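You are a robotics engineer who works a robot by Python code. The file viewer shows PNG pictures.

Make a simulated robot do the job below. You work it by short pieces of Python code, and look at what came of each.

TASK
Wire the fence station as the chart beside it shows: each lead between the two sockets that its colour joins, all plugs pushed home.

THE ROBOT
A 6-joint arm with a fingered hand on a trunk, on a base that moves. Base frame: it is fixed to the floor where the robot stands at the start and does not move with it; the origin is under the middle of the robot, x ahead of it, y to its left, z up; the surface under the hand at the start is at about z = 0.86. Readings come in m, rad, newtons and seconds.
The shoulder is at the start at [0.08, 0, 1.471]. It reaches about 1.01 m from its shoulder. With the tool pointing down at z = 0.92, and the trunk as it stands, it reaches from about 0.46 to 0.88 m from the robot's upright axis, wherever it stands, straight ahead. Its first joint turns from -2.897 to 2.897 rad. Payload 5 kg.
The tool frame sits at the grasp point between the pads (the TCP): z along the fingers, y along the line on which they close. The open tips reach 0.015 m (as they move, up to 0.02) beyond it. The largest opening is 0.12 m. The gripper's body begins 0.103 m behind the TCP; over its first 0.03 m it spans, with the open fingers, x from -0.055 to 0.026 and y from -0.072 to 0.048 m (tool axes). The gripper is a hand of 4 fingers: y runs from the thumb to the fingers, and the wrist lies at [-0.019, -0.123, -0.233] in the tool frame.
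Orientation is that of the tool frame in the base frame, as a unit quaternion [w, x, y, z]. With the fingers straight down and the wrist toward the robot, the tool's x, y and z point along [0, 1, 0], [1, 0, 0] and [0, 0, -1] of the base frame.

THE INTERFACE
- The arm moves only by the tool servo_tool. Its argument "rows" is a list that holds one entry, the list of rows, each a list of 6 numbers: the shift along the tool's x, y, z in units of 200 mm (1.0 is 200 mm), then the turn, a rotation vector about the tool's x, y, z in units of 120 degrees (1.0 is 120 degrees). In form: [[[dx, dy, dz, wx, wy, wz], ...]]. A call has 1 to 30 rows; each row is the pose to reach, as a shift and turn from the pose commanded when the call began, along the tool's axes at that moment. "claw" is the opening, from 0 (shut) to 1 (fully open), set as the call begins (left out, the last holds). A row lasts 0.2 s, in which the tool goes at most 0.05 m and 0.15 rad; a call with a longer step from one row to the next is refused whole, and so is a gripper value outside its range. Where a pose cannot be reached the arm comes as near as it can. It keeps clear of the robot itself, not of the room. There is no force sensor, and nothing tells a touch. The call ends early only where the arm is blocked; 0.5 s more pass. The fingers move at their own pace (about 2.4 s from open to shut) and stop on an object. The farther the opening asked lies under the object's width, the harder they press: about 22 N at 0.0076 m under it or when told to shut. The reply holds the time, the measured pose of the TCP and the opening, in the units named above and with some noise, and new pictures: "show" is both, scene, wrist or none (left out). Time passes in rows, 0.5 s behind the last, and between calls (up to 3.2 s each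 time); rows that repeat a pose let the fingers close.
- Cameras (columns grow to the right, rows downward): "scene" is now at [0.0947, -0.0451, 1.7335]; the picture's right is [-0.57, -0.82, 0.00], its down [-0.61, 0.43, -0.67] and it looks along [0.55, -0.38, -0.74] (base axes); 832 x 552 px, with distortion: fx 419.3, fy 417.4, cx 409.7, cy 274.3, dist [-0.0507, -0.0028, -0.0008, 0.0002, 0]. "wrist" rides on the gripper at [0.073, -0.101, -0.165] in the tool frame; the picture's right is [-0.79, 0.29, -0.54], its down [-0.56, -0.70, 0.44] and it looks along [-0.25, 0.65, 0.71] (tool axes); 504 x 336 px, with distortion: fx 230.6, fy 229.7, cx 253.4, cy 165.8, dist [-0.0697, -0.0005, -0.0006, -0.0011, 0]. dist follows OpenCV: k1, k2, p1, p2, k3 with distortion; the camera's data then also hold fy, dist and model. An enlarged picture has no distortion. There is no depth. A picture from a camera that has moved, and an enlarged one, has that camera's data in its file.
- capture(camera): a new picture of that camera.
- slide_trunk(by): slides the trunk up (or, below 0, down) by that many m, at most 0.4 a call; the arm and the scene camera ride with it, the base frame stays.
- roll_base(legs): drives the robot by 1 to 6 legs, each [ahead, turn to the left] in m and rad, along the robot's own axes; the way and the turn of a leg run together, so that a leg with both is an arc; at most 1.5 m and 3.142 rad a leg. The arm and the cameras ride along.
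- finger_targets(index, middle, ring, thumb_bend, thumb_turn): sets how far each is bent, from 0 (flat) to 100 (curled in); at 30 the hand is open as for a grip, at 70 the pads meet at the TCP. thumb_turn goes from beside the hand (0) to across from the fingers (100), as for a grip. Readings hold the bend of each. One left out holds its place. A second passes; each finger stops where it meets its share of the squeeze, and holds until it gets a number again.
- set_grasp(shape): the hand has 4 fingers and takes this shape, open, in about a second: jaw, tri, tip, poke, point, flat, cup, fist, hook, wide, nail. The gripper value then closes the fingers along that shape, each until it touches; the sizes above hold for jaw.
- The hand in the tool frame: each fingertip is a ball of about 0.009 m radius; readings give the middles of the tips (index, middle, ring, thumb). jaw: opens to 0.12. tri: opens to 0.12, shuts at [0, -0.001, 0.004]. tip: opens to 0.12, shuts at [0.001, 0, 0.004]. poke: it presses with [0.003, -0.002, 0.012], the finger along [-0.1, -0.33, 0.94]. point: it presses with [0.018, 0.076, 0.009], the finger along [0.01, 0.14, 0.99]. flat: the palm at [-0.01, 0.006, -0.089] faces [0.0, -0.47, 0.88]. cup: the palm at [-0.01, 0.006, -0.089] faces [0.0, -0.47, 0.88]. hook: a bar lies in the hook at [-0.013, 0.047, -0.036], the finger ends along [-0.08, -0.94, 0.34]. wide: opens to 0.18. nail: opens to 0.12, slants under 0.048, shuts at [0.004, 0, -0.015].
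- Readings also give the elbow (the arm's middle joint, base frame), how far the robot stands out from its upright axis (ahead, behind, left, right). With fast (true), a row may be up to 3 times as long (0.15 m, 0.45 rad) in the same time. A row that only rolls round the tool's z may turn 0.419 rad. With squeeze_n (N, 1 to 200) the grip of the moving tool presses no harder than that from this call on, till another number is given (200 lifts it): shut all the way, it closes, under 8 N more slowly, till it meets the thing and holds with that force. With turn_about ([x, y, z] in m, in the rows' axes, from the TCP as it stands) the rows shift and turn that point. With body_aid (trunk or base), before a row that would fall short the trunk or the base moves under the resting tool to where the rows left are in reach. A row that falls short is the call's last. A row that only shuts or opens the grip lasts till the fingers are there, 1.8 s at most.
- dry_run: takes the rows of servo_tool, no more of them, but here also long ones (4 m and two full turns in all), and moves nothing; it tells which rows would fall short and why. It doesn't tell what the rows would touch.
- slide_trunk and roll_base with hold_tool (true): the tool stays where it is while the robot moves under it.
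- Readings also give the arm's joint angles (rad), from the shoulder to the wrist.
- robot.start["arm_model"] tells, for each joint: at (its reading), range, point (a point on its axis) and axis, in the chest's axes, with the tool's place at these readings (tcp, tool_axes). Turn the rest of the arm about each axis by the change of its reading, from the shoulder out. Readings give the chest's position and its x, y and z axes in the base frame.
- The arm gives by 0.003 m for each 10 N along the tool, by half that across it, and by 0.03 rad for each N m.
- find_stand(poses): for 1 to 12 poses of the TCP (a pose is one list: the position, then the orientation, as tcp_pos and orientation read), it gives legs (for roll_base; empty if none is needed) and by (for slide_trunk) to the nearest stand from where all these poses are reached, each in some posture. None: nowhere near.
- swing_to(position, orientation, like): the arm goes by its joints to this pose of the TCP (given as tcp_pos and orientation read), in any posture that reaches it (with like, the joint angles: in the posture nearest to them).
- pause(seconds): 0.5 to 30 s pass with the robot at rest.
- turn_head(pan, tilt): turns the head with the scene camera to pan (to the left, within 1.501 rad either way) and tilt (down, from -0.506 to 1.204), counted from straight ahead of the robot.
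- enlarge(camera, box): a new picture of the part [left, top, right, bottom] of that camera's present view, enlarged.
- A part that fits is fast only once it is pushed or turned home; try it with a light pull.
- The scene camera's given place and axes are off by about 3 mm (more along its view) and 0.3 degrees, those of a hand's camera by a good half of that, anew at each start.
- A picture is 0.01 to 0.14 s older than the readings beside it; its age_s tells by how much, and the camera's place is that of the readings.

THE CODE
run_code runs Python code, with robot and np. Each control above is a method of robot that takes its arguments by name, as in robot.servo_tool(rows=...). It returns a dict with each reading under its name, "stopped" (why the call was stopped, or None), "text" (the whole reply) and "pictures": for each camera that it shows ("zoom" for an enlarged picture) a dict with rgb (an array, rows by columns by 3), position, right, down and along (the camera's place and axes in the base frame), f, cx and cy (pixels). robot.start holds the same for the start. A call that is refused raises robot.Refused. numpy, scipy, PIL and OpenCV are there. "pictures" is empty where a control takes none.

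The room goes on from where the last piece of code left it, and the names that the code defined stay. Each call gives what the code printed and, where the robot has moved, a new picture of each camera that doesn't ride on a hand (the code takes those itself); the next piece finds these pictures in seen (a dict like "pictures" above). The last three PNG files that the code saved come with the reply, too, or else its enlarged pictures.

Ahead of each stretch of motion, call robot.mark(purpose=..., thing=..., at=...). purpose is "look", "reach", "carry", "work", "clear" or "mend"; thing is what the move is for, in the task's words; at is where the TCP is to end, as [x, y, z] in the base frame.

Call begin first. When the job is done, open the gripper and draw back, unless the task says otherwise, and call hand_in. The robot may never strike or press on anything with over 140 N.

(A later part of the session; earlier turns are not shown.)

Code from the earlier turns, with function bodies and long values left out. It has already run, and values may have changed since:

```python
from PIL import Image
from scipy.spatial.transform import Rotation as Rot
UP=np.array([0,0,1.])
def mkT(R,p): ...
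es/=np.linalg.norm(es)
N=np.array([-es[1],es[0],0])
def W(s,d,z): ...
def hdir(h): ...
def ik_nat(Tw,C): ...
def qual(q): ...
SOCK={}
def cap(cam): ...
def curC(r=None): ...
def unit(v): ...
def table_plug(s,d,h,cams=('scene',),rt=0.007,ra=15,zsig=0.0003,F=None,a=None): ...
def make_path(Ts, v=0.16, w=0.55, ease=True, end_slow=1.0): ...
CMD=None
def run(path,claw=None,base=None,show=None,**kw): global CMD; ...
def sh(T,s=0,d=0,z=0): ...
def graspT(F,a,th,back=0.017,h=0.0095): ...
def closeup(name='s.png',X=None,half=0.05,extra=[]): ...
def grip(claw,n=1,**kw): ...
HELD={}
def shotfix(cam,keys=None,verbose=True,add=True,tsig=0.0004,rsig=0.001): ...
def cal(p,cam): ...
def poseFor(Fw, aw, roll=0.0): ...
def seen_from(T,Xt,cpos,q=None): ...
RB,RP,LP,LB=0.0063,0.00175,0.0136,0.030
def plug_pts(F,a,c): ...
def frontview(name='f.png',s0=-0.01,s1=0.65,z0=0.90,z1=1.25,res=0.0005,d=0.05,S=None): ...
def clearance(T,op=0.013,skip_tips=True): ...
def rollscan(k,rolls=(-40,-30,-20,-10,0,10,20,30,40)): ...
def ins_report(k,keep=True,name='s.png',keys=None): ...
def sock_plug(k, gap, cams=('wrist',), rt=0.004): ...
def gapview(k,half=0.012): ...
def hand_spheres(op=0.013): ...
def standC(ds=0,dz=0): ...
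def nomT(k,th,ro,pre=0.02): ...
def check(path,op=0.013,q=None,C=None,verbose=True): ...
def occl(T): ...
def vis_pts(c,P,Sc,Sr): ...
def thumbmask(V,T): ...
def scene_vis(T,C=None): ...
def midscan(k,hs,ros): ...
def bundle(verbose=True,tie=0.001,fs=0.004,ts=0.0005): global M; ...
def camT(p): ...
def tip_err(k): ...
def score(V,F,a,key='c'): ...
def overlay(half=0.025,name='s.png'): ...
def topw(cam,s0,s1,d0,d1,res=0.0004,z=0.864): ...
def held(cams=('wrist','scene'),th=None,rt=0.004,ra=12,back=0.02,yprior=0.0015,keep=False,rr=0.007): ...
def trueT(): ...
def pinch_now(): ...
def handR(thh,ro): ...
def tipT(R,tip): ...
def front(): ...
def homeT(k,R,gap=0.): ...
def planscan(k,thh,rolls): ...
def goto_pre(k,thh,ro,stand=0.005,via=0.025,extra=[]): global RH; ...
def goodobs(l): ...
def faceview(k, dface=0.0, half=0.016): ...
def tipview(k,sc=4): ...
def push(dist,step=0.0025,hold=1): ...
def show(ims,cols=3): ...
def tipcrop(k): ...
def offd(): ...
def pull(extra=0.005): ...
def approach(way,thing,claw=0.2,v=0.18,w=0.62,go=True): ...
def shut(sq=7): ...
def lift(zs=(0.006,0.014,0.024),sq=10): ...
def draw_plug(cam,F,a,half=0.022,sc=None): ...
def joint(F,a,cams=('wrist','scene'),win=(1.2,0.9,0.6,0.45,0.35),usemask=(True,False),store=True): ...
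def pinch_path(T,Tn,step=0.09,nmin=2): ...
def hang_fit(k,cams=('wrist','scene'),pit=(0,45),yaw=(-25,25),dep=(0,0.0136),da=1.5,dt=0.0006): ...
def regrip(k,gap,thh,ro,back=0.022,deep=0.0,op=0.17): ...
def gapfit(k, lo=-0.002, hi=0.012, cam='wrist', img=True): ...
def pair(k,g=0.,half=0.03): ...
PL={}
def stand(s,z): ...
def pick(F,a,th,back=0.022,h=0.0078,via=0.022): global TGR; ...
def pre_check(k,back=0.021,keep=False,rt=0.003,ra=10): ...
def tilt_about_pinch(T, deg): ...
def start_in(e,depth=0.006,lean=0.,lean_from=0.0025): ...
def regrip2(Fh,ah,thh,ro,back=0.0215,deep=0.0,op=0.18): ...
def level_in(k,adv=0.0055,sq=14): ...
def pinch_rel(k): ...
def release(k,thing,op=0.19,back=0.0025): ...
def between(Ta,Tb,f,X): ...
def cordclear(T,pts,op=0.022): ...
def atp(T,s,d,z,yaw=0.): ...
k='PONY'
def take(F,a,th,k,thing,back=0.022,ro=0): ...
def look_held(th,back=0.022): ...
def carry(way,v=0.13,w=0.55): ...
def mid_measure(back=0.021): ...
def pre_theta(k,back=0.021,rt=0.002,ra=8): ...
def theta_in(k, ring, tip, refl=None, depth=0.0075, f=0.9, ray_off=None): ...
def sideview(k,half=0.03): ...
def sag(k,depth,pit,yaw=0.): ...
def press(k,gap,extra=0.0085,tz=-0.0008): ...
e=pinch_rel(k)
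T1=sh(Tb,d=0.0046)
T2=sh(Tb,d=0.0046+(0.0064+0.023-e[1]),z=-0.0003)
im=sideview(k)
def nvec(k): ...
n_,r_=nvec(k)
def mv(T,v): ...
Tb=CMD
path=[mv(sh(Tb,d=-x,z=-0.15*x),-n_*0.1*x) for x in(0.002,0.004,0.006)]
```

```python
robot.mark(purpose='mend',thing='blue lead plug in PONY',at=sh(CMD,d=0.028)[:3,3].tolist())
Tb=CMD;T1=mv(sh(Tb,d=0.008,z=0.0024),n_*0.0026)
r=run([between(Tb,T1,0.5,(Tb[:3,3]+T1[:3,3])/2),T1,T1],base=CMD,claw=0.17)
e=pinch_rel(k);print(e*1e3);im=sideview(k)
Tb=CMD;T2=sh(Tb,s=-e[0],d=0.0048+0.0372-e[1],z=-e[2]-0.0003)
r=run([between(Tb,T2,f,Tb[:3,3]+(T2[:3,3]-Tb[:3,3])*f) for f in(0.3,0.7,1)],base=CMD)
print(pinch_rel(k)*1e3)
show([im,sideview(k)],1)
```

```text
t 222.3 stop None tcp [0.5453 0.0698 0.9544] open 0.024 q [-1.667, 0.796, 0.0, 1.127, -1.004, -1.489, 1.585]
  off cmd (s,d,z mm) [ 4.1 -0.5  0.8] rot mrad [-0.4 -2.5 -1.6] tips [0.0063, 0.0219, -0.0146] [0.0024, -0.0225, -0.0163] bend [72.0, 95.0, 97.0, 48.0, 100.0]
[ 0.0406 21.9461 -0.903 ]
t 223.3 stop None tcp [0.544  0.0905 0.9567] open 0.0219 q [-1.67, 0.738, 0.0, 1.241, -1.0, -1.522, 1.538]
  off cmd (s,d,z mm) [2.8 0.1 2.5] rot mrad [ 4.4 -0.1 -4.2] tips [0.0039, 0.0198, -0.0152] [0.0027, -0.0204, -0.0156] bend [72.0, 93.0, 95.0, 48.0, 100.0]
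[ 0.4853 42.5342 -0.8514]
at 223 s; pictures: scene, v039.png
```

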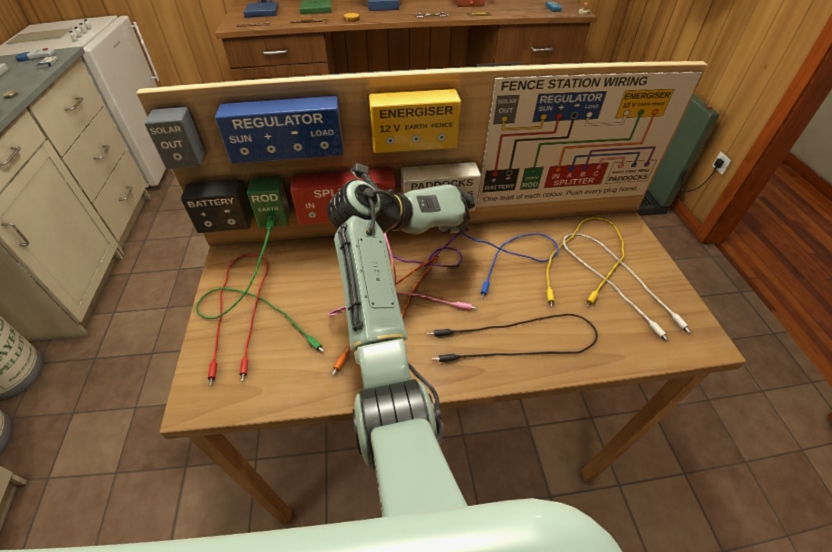

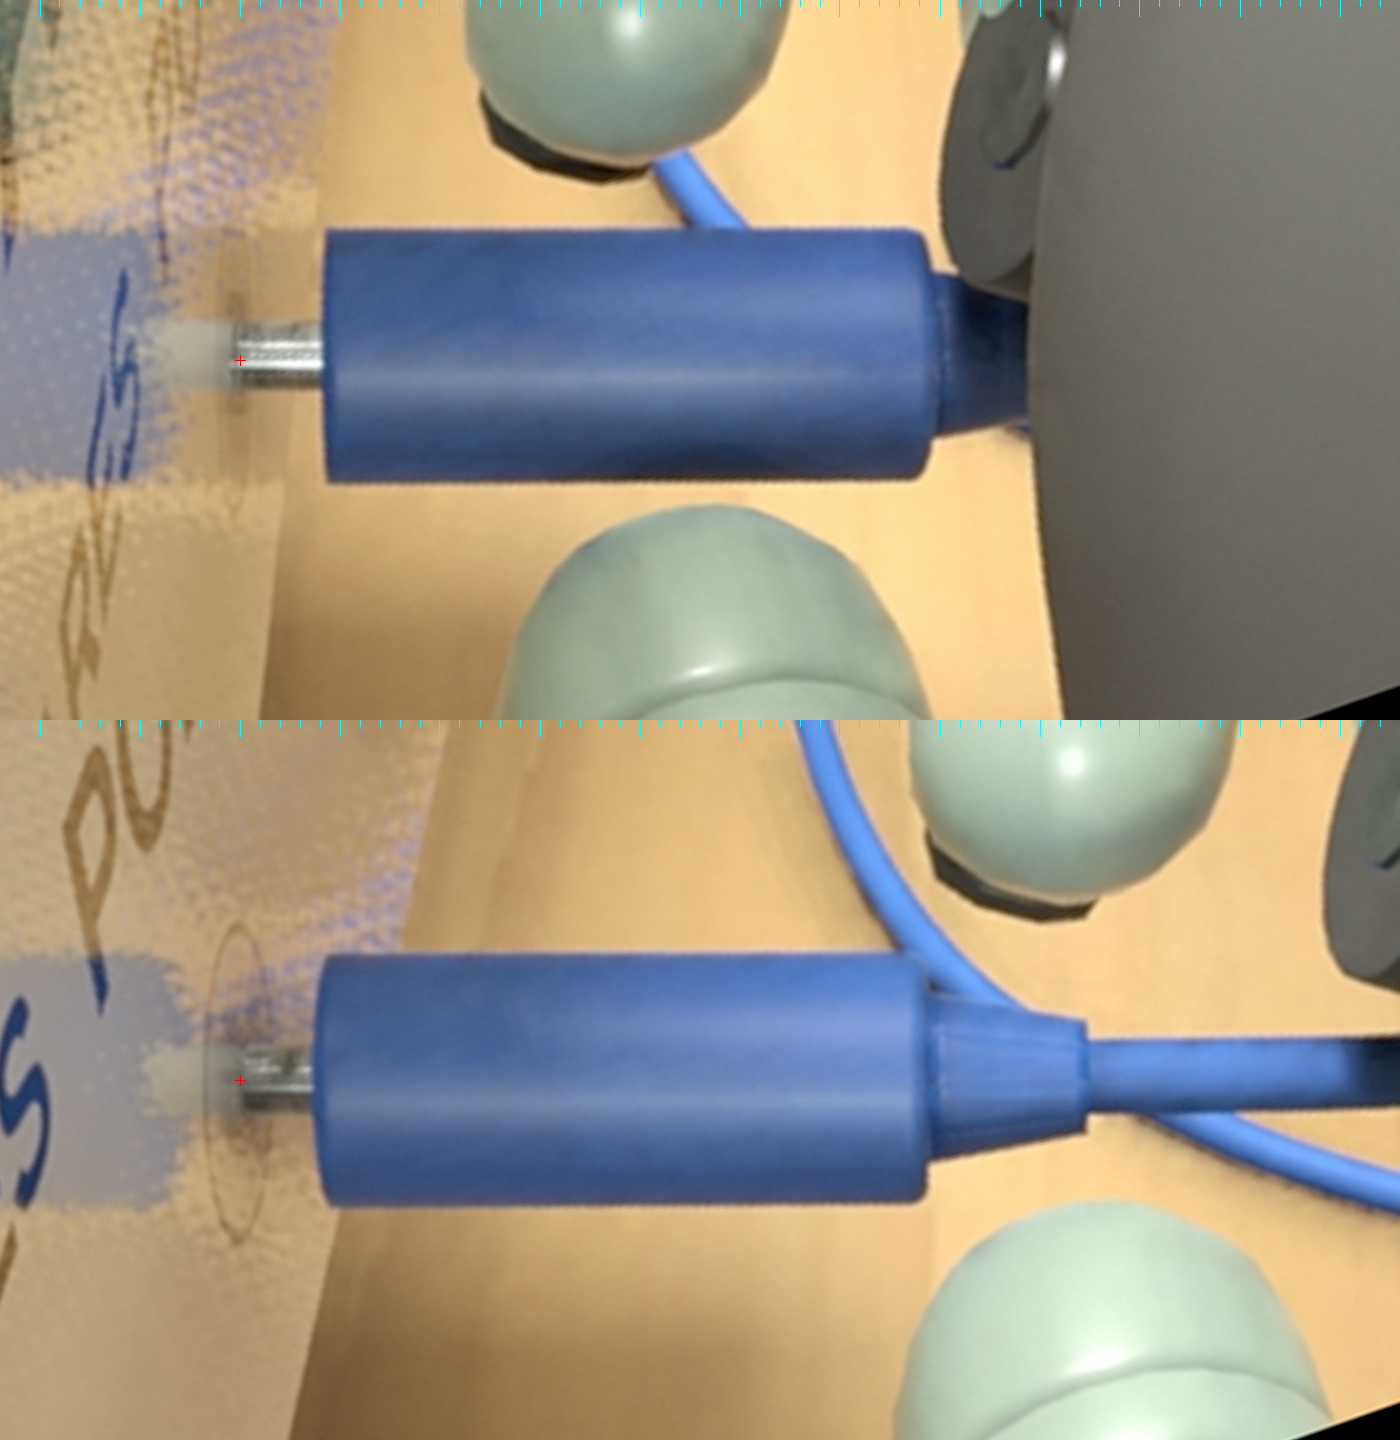

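```python
robot.mark(purpose='work',thing='blue lead plug into PONY',at=sh(CMD,d=-0.006)[:3,3].tolist())
r=run([CMD,CMD,sh(CMD,d=-0.0005)],base=CMD,claw=0.0,squeeze_n=14);print(pinch_now());im=sideview(k)
Tb=CMD
r=run([sh(Tb,d=-x,z=-0.2*max(x-0.003,0),s=0.05*max(x-0.003,0)) for x in(0.0025,0.005,0.0075,0.01)],base=CMD)
print(pinch_rel(k)*1e3,pinch_now());show([im,sideview(k)],1)
```

```text
t 225.4 stop None tcp [0.5444 0.0904 0.957 ] open 0.0004 q [-1.67, 0.74, 0.0, 1.239, -1.002, -1.522, 1.539]
  off cmd (s,d,z mm) [3.2 0.5 2.8] rot mrad [ 2.  -0.4 -2.7] tips [0.0057, 0.0077, -0.0144] [0.0027, -0.0128, -0.0173] bend [75.0, 100.0, 100.0, 49.0, 100.0]
(array([ 0.0042,  0.0004, -0.0158]), array([0.1434, 0.9799, 0.1386]), np.float64(0.020920325045275946))
t 226.7 stop None tcp [0.5454 0.0845 0.9569] open 0.0007 q [-1.669, 0.761, 0.0, 1.196, -1.004, -1.511, 1.56]
  off cmd (s,d,z mm) [3.9 4.7 4.1] rot mrad [-1.3  0.9  3.2] tips [0.0064, 0.0078, -0.0148] [0.0022, -0.0119, -0.0174] bend [75.0, 100.0, 100.0, 49.0, 100.0]
[ 1.7031 36.8606  0.2662] (array([ 0.0043,  0.0009, -0.0161]), array([0.2068, 0.97  , 0.128 ]), np.float64(0.02030984982711591))
at 227 s; pictures: scene, v040.png
```

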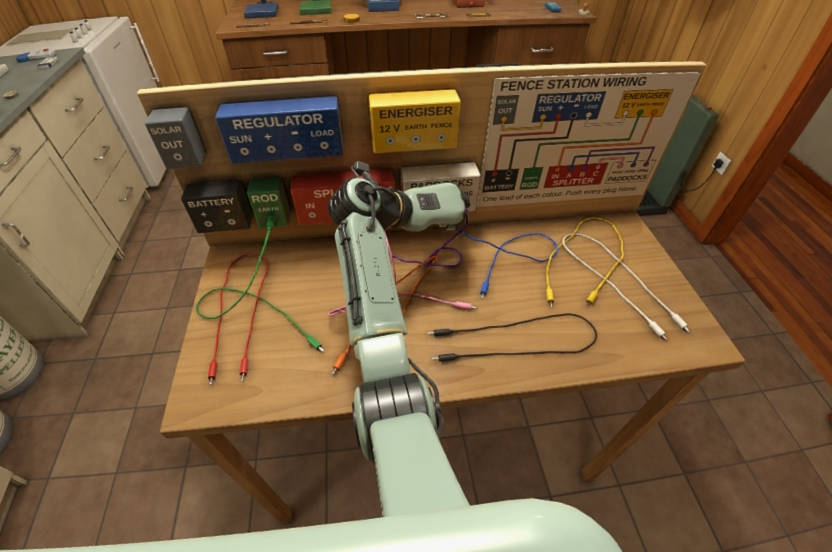

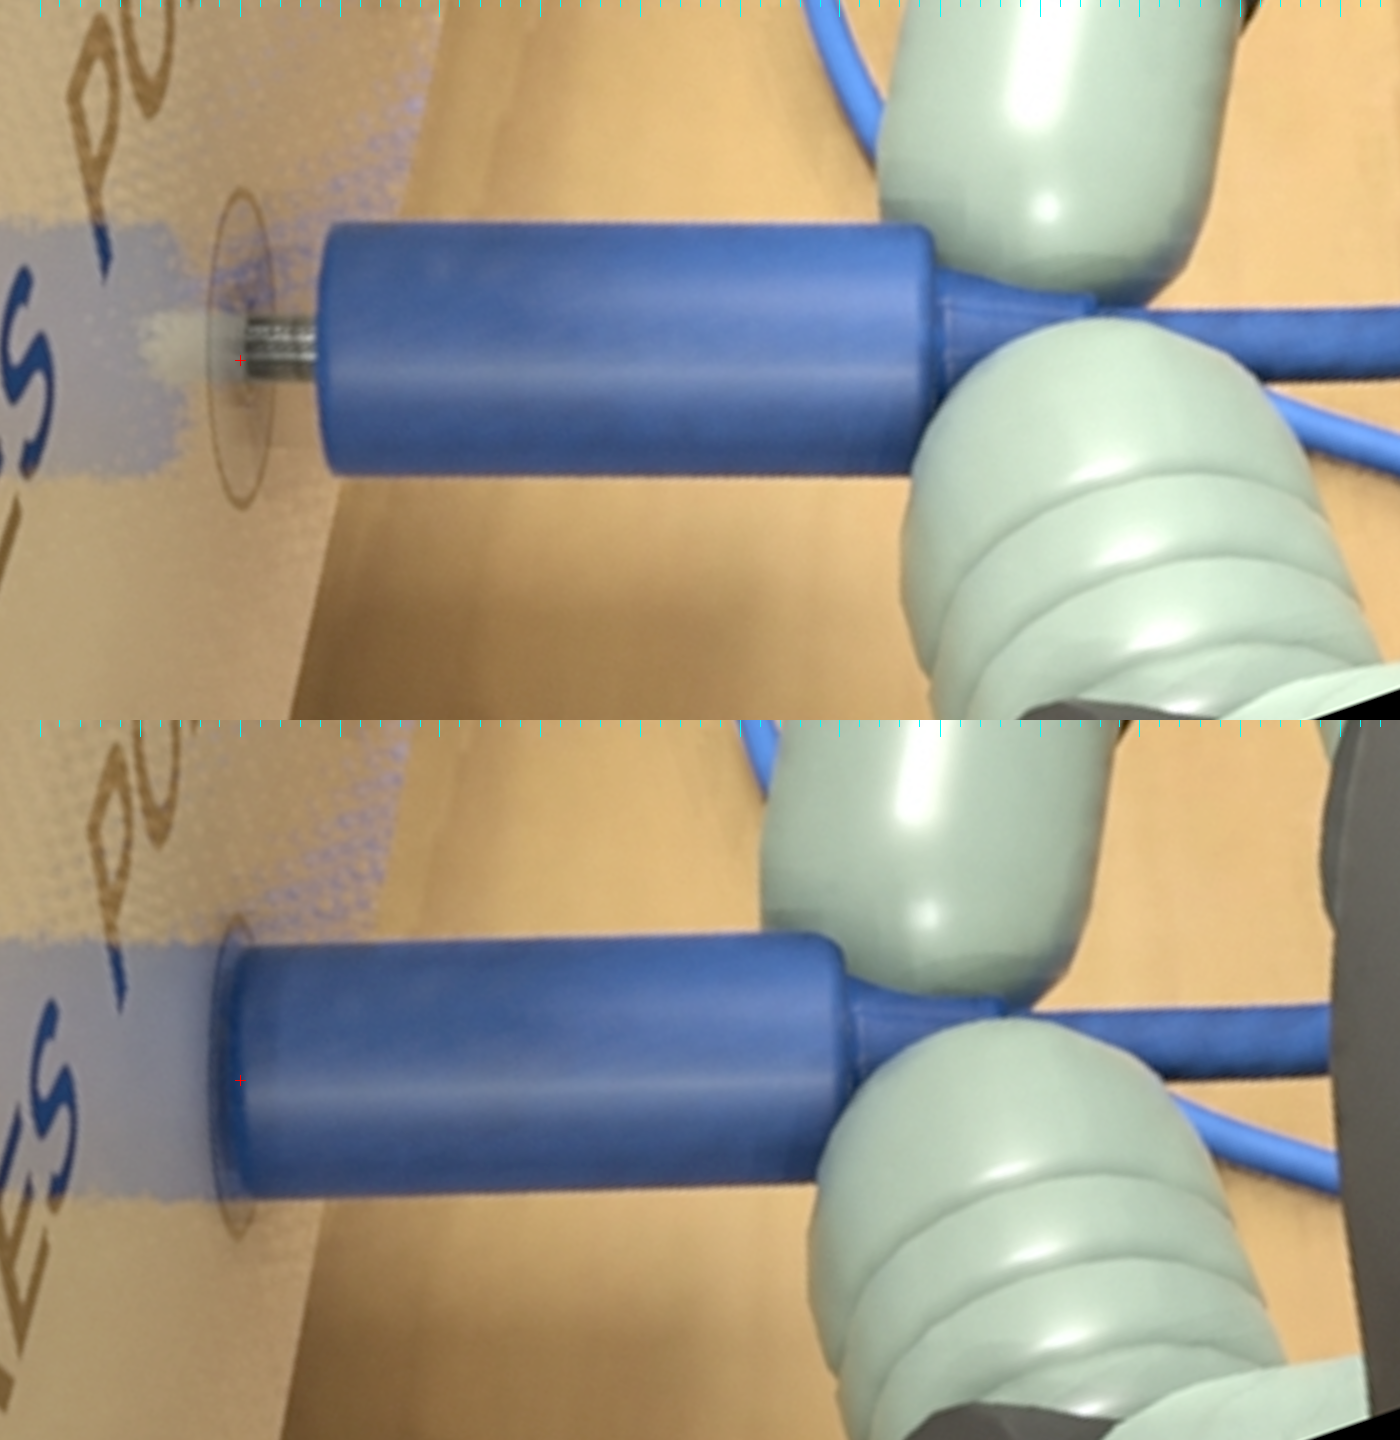

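```python
Tb=CMD
r=run([sh(Tb,d=-x,z=-0.4*x) for x in(0.0012,0.0025)],base=CMD);e1=pinch_rel(k);im=sideview(k)
Tb=CMD
r=run([sh(Tb,d=x,z=min(x,0.006)*0.3) for x in(0.003,0.006,0.0095)],base=CMD);e2=pinch_rel(k)
print(e1*1e3,e2*1e3,pinch_now());show([im[100:620],sideview(k)[100:620]],1)
```

```text
t 227.2 stop None tcp [0.5456 0.0842 0.9566] open 0.001 q [-1.669, 0.763, 0.0, 1.189, -1.005, -1.508, 1.566]
  off cmd (s,d,z mm) [4.1 6.8 4.8] rot mrad [-3.5  2.6  5.1] tips [0.0064, 0.0078, -0.0148] [0.0022, -0.0119, -0.0174] bend [75.0, 100.0, 100.0, 49.0, 100.0]
t 228.3 stop None tcp [0.5433 0.0854 0.9566] open 0.0001 q [-1.67, 0.752, 0.0, 1.216, -1.002, -1.517, 1.55]
  off cmd (s,d,z mm) [ 1.8 -1.4  3. ] rot mrad [ 0.3  1.7 -2.7] tips [0.006, 0.0081, -0.0144] [0.0022, -0.0119, -0.0174] bend [75.0, 100.0, 100.0, 50.0, 100.0]
[ 1.774  36.6744 -0.0212] [ 0.7635 38.0531 -0.5021] (array([ 0.0041,  0.0011, -0.0159]), array([0.1847, 0.9719, 0.1458]), np.float64(0.020577657787027172))
at 228 s; pictures: scene, v041.png
```

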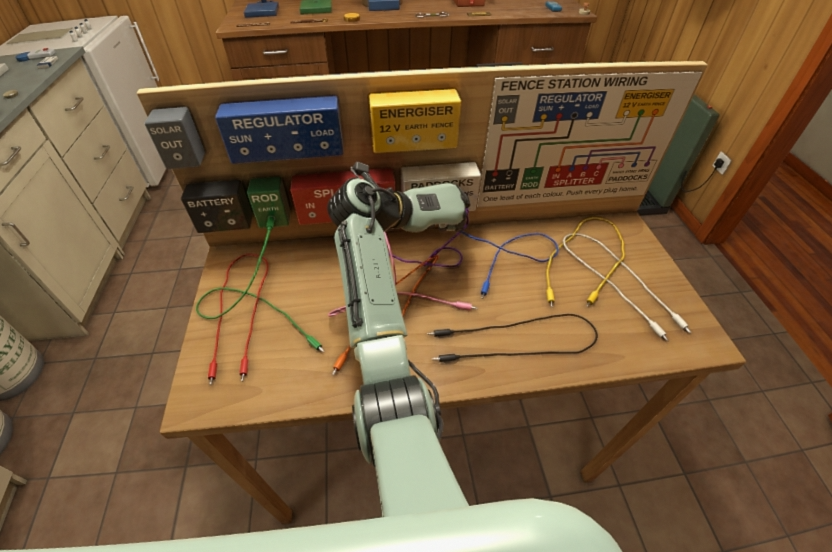

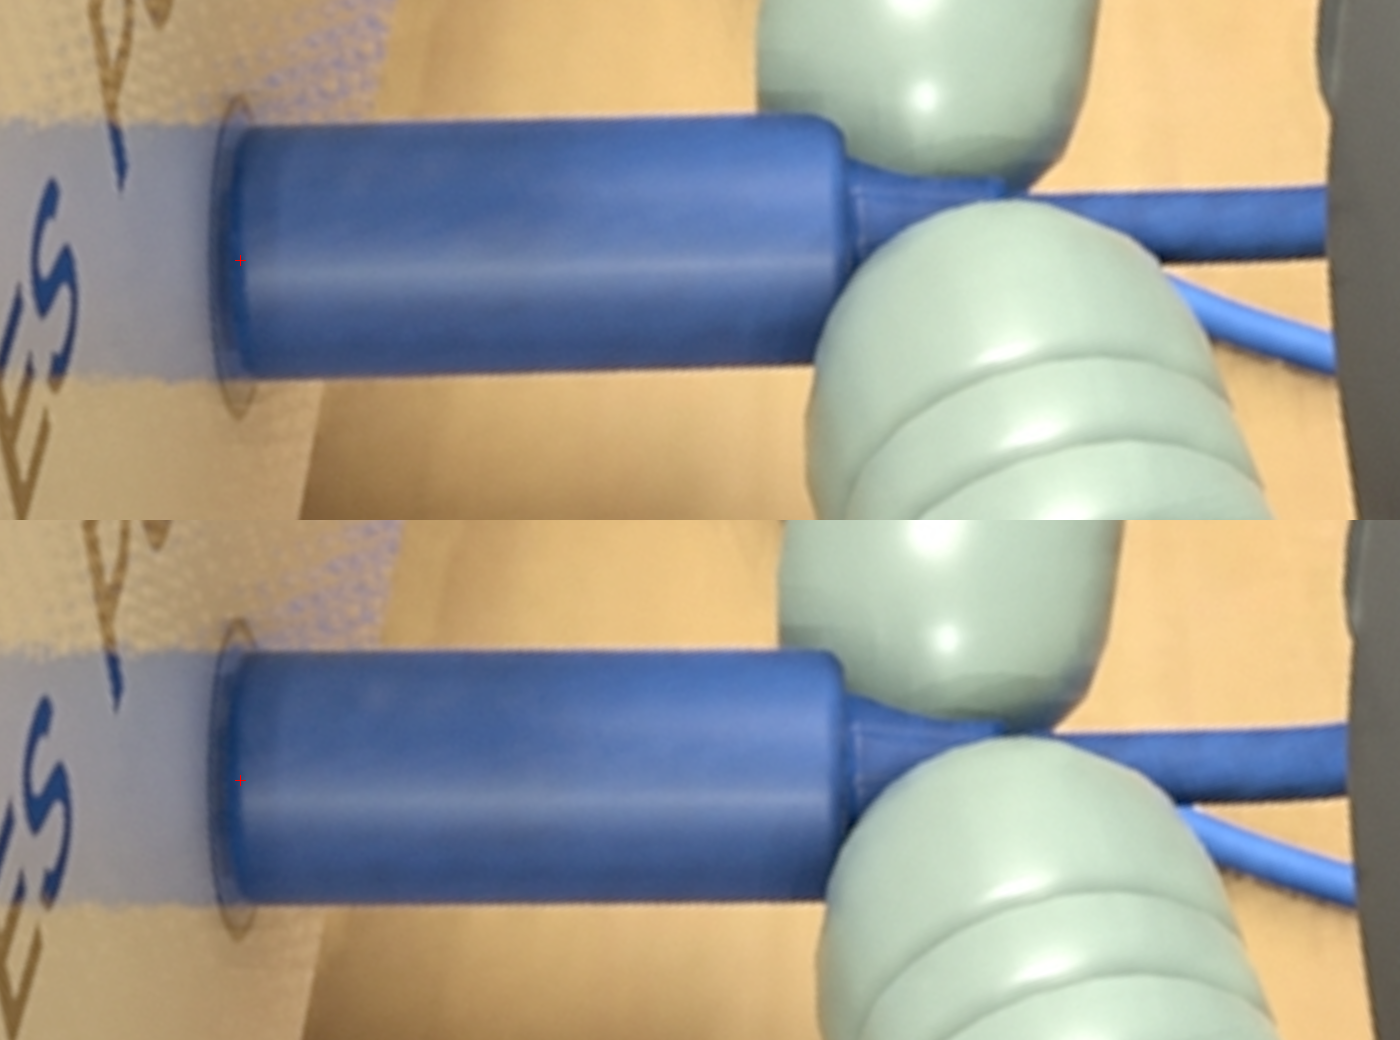

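```python
shotfix('scene',add=False,verbose=False)
Image.fromarray(topw('scene',0.40,1.06,0.03,0.45,0.0005)).save('top.png')
F,a,ims=table_plug(.553,.249,-108,rt=0.006,ra=10);PL['P1']=(F,a)
F1,a1,ims1=table_plug(.62,.21,165,rt=0.015,ra=20);PL['B1']=(F1,a1)
show(ims+ims1,2)
```

```text
plug mid [0.5536 0.2485 0.8665] head -110.8 pitch 0.2 score 20.7 ['28:0.12 14:0.07 6:0.17 6:-0.01 4:0.10 2:0.18']
plug mid [0.6076 0.2086 0.8664] head 153.8 pitch 0.7 score 26.3 ['27:-0.01 11:0.00 6:0.18 6:0.02 4:-0.05 1:-0.13']
at 228 s; pictures: top.png, v042.png
```

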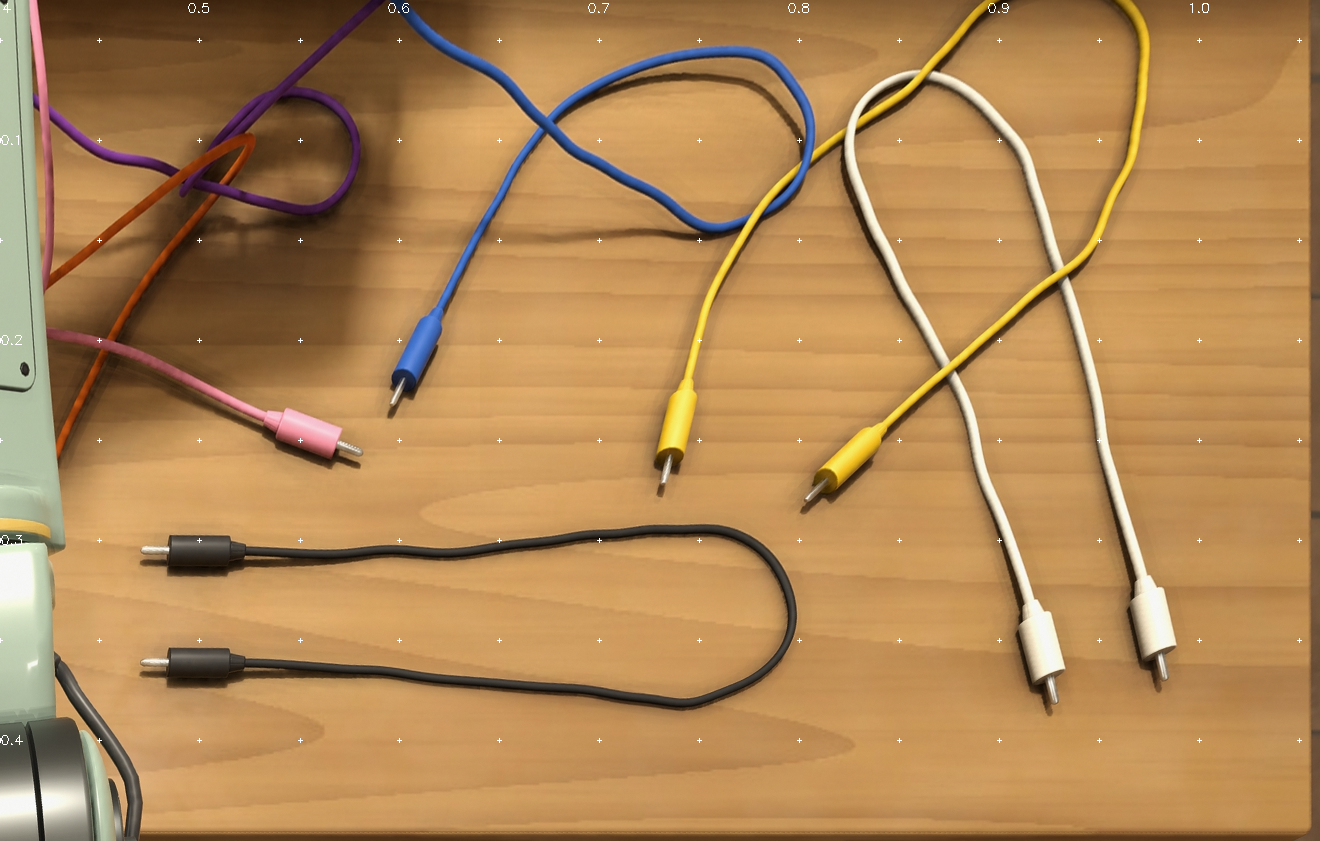

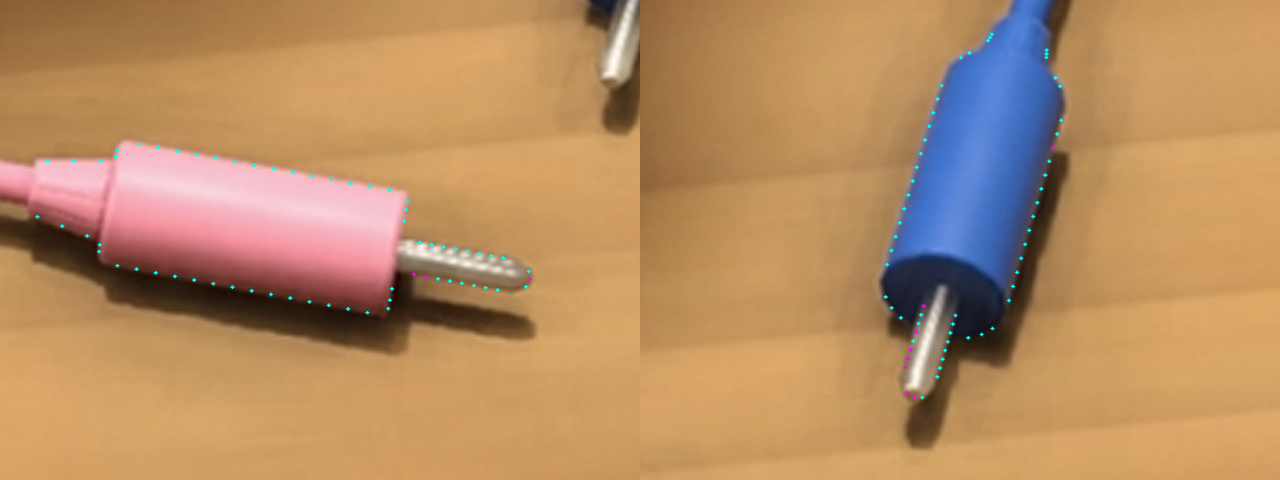

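```python
F,a=PL['P1'];Tg=graspT(F,a,149,0.025,0.0078);Th=sh(Tg,z=0.036)
print('ik',qual(ik_nat(Tg,curC())))
T0_,T1_=release('PONY','blue lead plug in PONY',op=0.185,back=0.002)
T2_=between(T1_,Th,0.2,sh(T1_,d=0.05,z=0.0)[:3,3]);T3_=between(T1_,Th,0.75,sh(Th,d=-0.02,z=0.04)[:3,3])
path=make_path([T0_,T1_,T2_,T3_,Th],v=0.2,w=0.62);ok,q=check(path,0.024)
if ok:
    robot.mark(purpose='reach',thing='second pink lead plug',at=Tg[:3,3].tolist())
    r=run(path,base=T0_,claw=0.185)
    shotfix('scene',add=False,verbose=False)
    F,a,ims=table_plug(0,0,0,cams=('wrist',),rt=0.004,ra=6,F=F,a=a);PL['P1']=(F,a)
    closeup('s.png',F-0.015*a,0.06,ims)
```

```text
ik 0.42790166847429245
t 229.3 stop None tcp [0.5438 0.0839 0.9552] open 0.0227 q [-1.67, 0.754, 0.0, 1.21, -1.002, -1.513, 1.552]
  off cmd (s,d,z mm) [ 2.3 -0.9  1.6] rot mrad [ 1.7 -0.7 -0.8] tips [0.0041, 0.0204, -0.0141] [0.0033, -0.0205, -0.017] bend [72.0, 93.0, 95.0, 48.0, 100.0]
rows 15 ik err 0.0000 margin 0.35 elbow 1.23 step 0.17 forearm 0.079 q [-1.59  0.45  1.77 -0.65 -1.65 -0.06] {'table': (0.0379, 2, 14), 'board': (0.0737, 18, 0), 'box': (0.0321, 0, 0), 'plug': (0.0069, 0, 0)}
t 232.6 stop None tcp [0.5581 0.25   0.8936] open 0.0225 q [-1.578, 0.445, 0.0, 1.772, -0.642, -1.651, -0.068]
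  off cmd (s,d,z mm) [3.6 0.1 2.1] rot mrad [-1.5  0.1 -3.7] tips [0.0039, 0.0195, -0.0143] [0.0033, -0.0205, -0.017] bend [72.0, 93.0, 95.0, 48.0, 100.0]
plug mid [0.5535 0.2479 0.8671] head -111.6 pitch 0.9 score 17.3 ['28:0.12 12:-0.14 2:0.11 6:0.07 4:0.09 0:0.00']
at 233 s; pictures: scene, s.png
```

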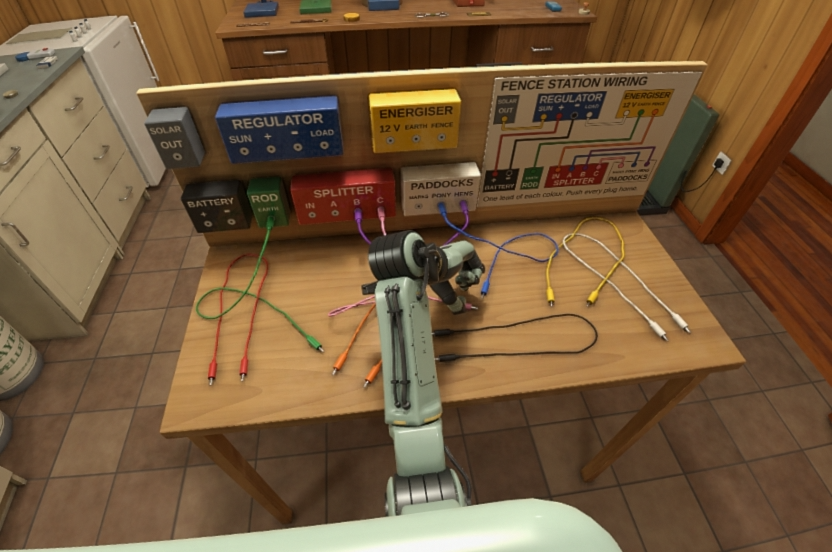

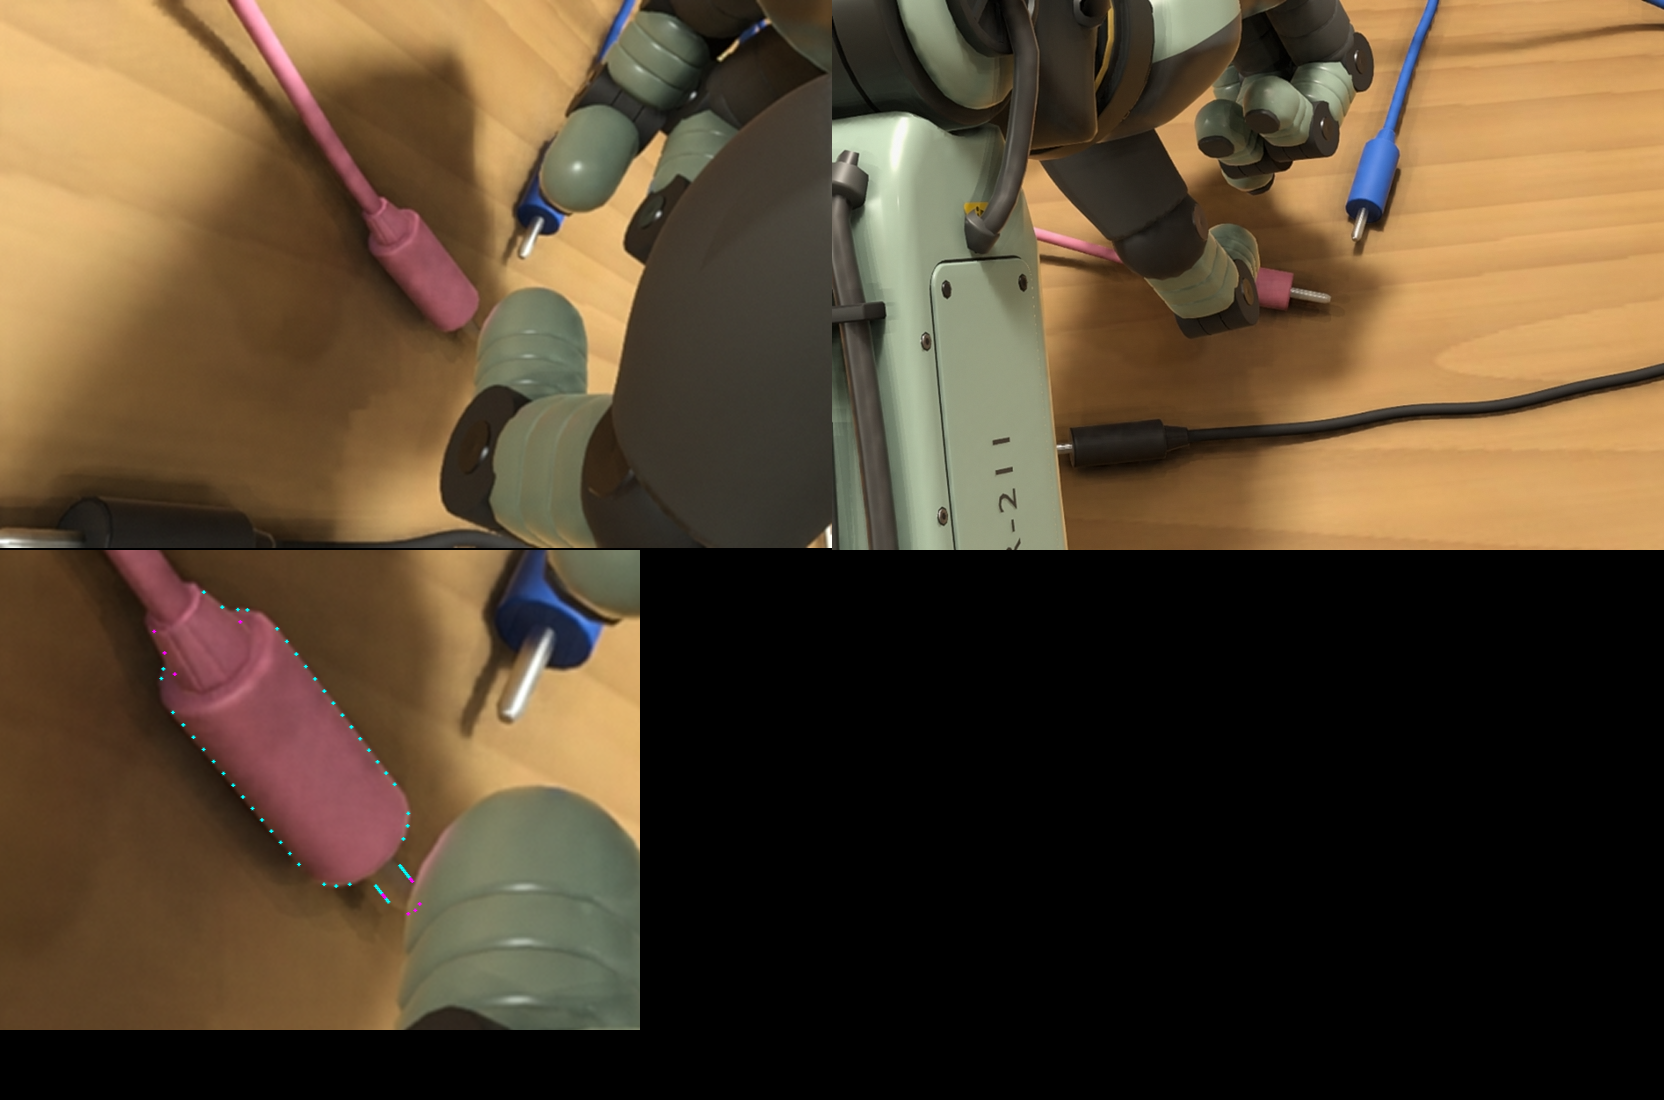

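```python
k='MARES'
if take(F,a,150,k,'pink lead plug to MARES',back=0.0245,ro=-24):
    F,a=look_held(151,0.024)
    planscan(k,151,(-30,-25,-20))
```

```text
rows 5 ik err 0.0000 margin 0.36 elbow 1.71 step 0.03 forearm 0.065 q [-1.58  0.41  1.71 -0.64 -1.59  0.01] {'table': (0.002, 2, 4), 'board': (0.1713, 3, 4), 'box': (0.1288, 3, 0), 'plug': (0.0966, 3, 0)}
t 233.9 stop None tcp [0.5562 0.2478 0.8594] open 0.0229 q [-1.578, 0.415, 0.0, 1.712, -0.641, -1.583, 0.019]
  off cmd (s,d,z mm) [ 1.6 -1.6  4.1] rot mrad [-4.5  4.8  7.9] tips [0.0042, 0.0199, -0.0144] [0.0033, -0.0205, -0.017] bend [72.0, 93.0, 95.0, 48.0, 100.0]
 tips [array([0.5536, 0.2254, 0.01  ]), array([0.538 , 0.2628, 0.0124])]
 pinch height 11.8
t 235.2 stop None tcp [0.5561 0.2471 0.8591] open 0.0083 q [-1.578, 0.415, 0.0, 1.712, -0.639, -1.583, 0.019]
  tips [0.0048, 0.0127, -0.0148] [0.003, -0.0152, -0.0172] bend [74.0, 93.0, 96.0, 48.0, 100.0]
 tips apart 28.1
t 236.3 stop None tcp [0.5571 0.2474 0.8796] open 0.0066 q [-1.576, 0.438, 0.0, 1.745, -0.639, -1.63, -0.019]
  off cmd (s,d,z mm) [ 2.5 -2.   0.3] rot mrad [-2.3  4.2  5.5] tips [0.0049, 0.0125, -0.0144] [0.0029, -0.0155, -0.0163] bend [74.0, 99.0, 100.0, 48.0, 100.0]
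 held tip [-27.2   0.9   5.7] a [-0.874  0.001  0.487] theta 150.9 front 23.8 off axis [ 1.6 -0.6  2.9] a.y -0.029 tips 28.1 ['14:-0.02 0:0.00 6:0.14 3:0.03 4:0.01 0:0.00']
151 -30 cam [0.53  0.222 1.12 ] {'board': (0.0451, 7), 'box': (-0.0009, 7), 'plug': (0.0066, 3)} ik 0.32 0.28
151 -25 cam [0.543 0.222 1.116] {'board': (0.0451, 7), 'box': (-0.0004, 7), 'plug': (0.0067, 3)} ik 0.32 0.28
151 -20 cam [0.556 0.222 1.11 ] {'board': (0.0451, 7), 'box': (0.0007, 7), 'plug': (0.0082, 3)} ik 0.33 0.29
at 236 s; pictures: scene, v043.png
```

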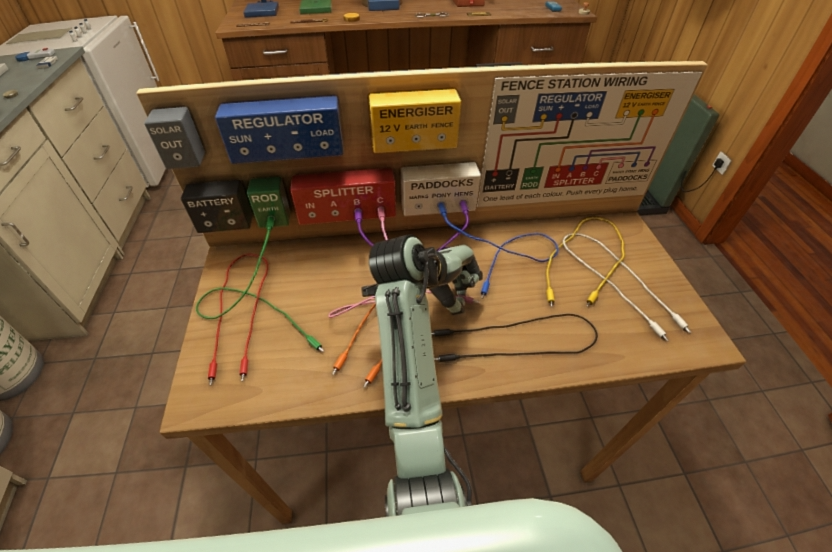

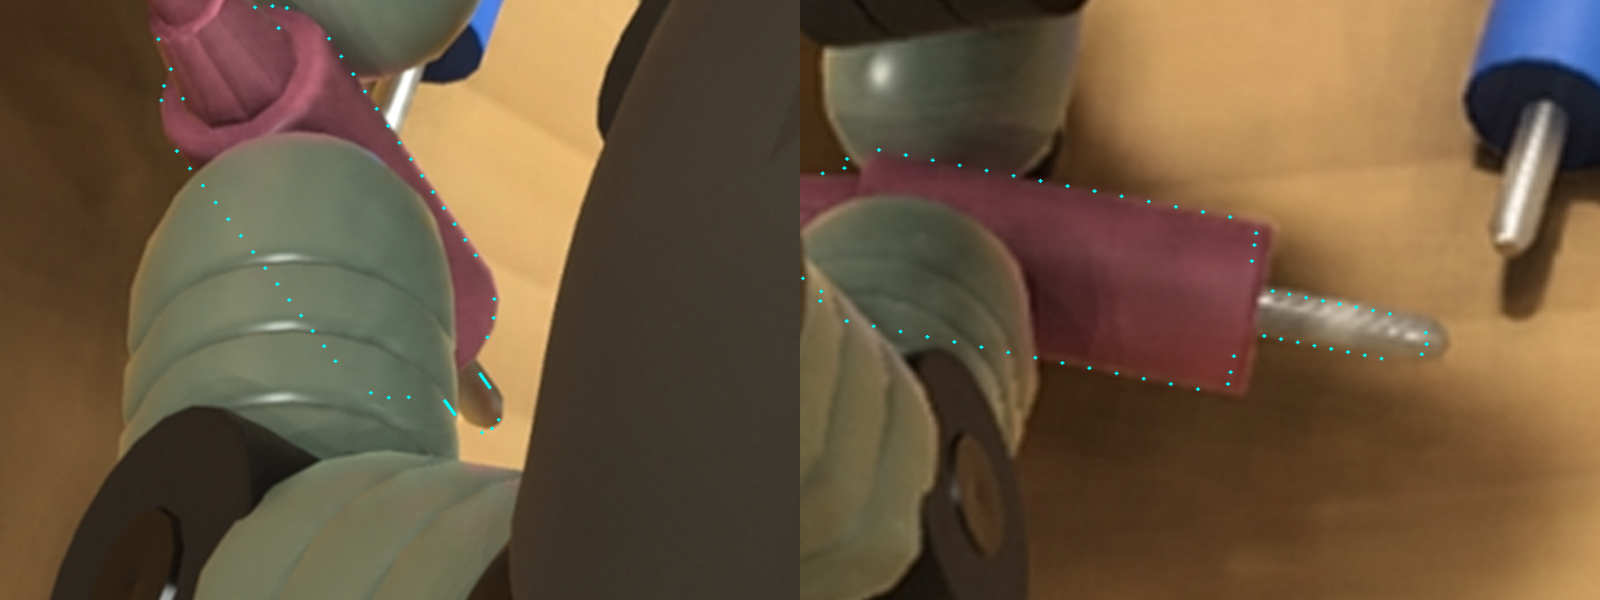

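```python
F,a,ims=joint(F+0.001*a,a,usemask=(False,False))
E1=poseFor(W(0.545,0.21,0.945),hdir(-85),-3);E2=poseFor(W(0.495,0.125,0.982),hdir(-28),-16)
ok=goto_pre(k,152,-22,stand=0.007,via=0.025,extra=[E1,E2])
e=pre_check(k,back=0.025,keep=True)
```

```text
held tip [-27.8   1.7   6.6] a [-0.879  0.001  0.477] theta 151.5 front 24.8 off axis [2.  0.1 3.7] ['15:0.03 9:0.11 5:0.12 3:0.03 4:0.07 3:-0.09', '20:-0.02 15:-0.04 2:0.29 4:-0.02 1:0.03 2:0.09']
rows 25 ik err 0.0001 margin 0.20 elbow 1.16 step 0.10 forearm 0.075 q [-1.41  0.94  1.16  0.36 -1.74 -1.85] {'table': (0.028, 2, 0), 'board': (0.0599, 7, 24), 'box': (0.0144, 7, 24), 'plug': (0.0181, 11, 24)}
t 241.7 stop None tcp [0.4908 0.0835 0.966 ] open 0.0066 q [-1.415, 0.948, 0.0, 1.15, 0.365, -1.737, -1.852]
  off cmd (s,d,z mm) [-1.2 -1.2  1.8] rot mrad [-2.8 -0.5 -2.4] tips [0.0049, 0.0119, -0.0151] [0.0029, -0.0155, -0.0163] bend [74.0, 99.0, 100.0, 48.0, 100.0]
 fix wrist ['B+', 'B-', 'IN'] [-0.08 -0.09 -0.41  0.67  0.26 -0.08] rms 0.02
 held tip [-28.7   2.2   5.3] a [-0.901  0.034  0.432] theta 154.4 front 24.9 off axis [ 2.1 -0.3  4.4] a.y -0.013 tips 27.5 ['13:0.02 0:0.00 4:-0.13 3:0.01 4:0.03 0:0.00']
 tip - socket (s,d,z) mm [1.03 4.53 3.88] axis: right -2.8 up 1.4 deg
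at 242 s; pictures: scene, v044.png
```

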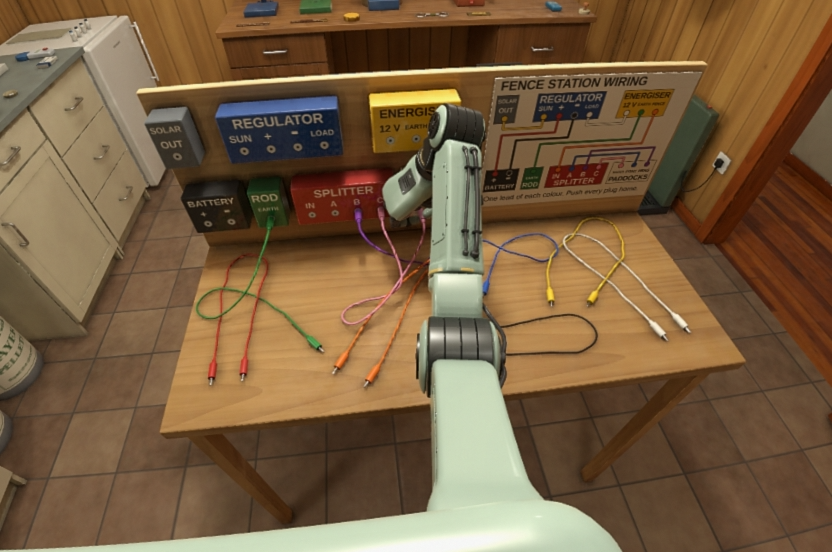

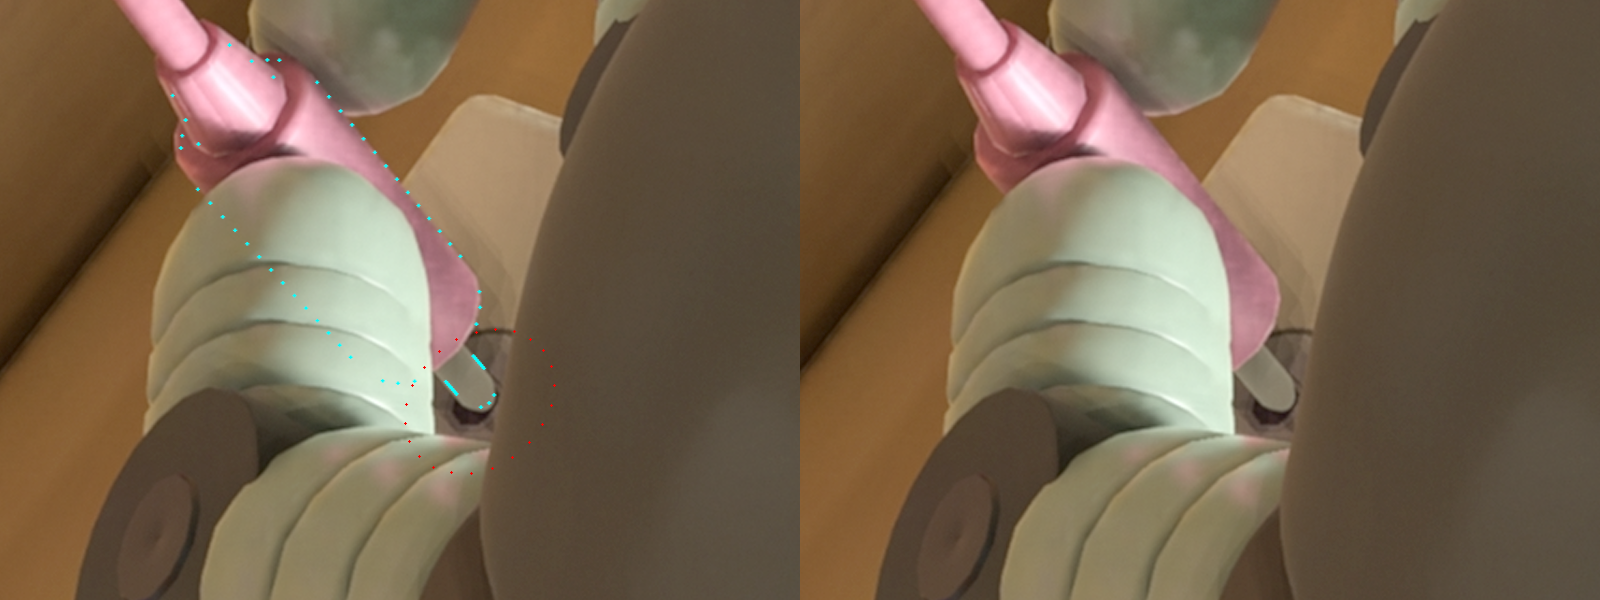

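```python
def feed(k,corr,gap,depth=0.0058,f=0.9,a_goal=None):
    T=trueT();tipw=T[:3,:3]@(HELD['F']+LP*HELD['a'])+T[:3,3];aw=T[:3,:3]@HELD['a'];rv=np.cross(aw,N if a_goal is None else a_goal)*f;off=CMD[:3,3]-T[:3,3]
    def pose(fr,adv):
        R=Rot.from_rotvec(rv*fr).as_matrix();c=tipw+off
        return mkT(R@CMD[:3,:3],R@(CMD[:3,3]-c)+c+corr*fr+adv*N)
    path=[pose(0.6,max(gap-0.0025,0)*0.6),pose(1,max(gap-0.0015,0))]+[pose(1,gap+x) for x in np.linspace(0,depth,int(np.ceil(depth/0.002))+1)]
    ok,q=check(path,0.008)
    if ok:
        robot.mark(purpose='work',thing='lead plug into '+k,at=path[-1][:3,3].tolist());run(path,base=CMD)
    return ok
feed(k,-e[0]*es-(e[2]+0.0002)*UP,e[1],depth=0.0058)
shotfix('wrist',add=False,tsig=0.001);shotfix('scene',add=False,verbose=False);print(pinch_now())
Fh,ah,t=hang_fit(k,pit=(-2,14),yaw=(-6,6),dep=(0.002,0.007),da=1.0,dt=0.0005)
im1,V1,A1=draw_plug('wrist',Fh,ah,0.03);im2,V2,A2=draw_plug('scene',Fh,ah,0.035);show([im1,im2],2)
```

```text
rows 6 ik err 0.0001 margin 0.28 elbow 1.07 step 0.03 forearm 0.148 q [-1.43  0.98  1.07  0.34 -1.69 -1.81] {'table': (0.0956, 2, 1), 'board': (0.0469, 7, 5), 'box': (0.0013, 7, 5), 'plug': (0.0092, 3, 5)}
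t 243.4 stop None tcp [0.4908 0.0742 0.9619] open 0.006 q [-1.428, 0.979, 0.0, 1.079, 0.337, -1.7, -1.82]
  off cmd (s,d,z mm) [ 1.1 -0.5  1.1] rot mrad [ 0.3 -6.8 -6.2] tips [0.005, 0.0109, -0.0147] [0.003, -0.0136, -0.0166] bend [75.0, 99.0, 100.0, 48.0, 100.0]
 fix wrist ['B+', 'B-', 'IN'] [-0.23  0.06  1.02 -0.62 -0.39  0.61] rms 0.03
(array([ 0.004 ,  0.0017, -0.0157]), array([0.0811, 0.9937, 0.0771]), np.float64(0.024654816973565228))
[(22.4008, 10.0, 4.0, 0.0025), (22.2055, 9.0, 4.0, 0.002), (22.1973, 11.0, 4.0, 0.0025), (22.1856, 10.0, 4.0, 0.002), (21.8864, 11.0, 4.0, 0.002)]
at 243 s; pictures: scene, v045.png
```

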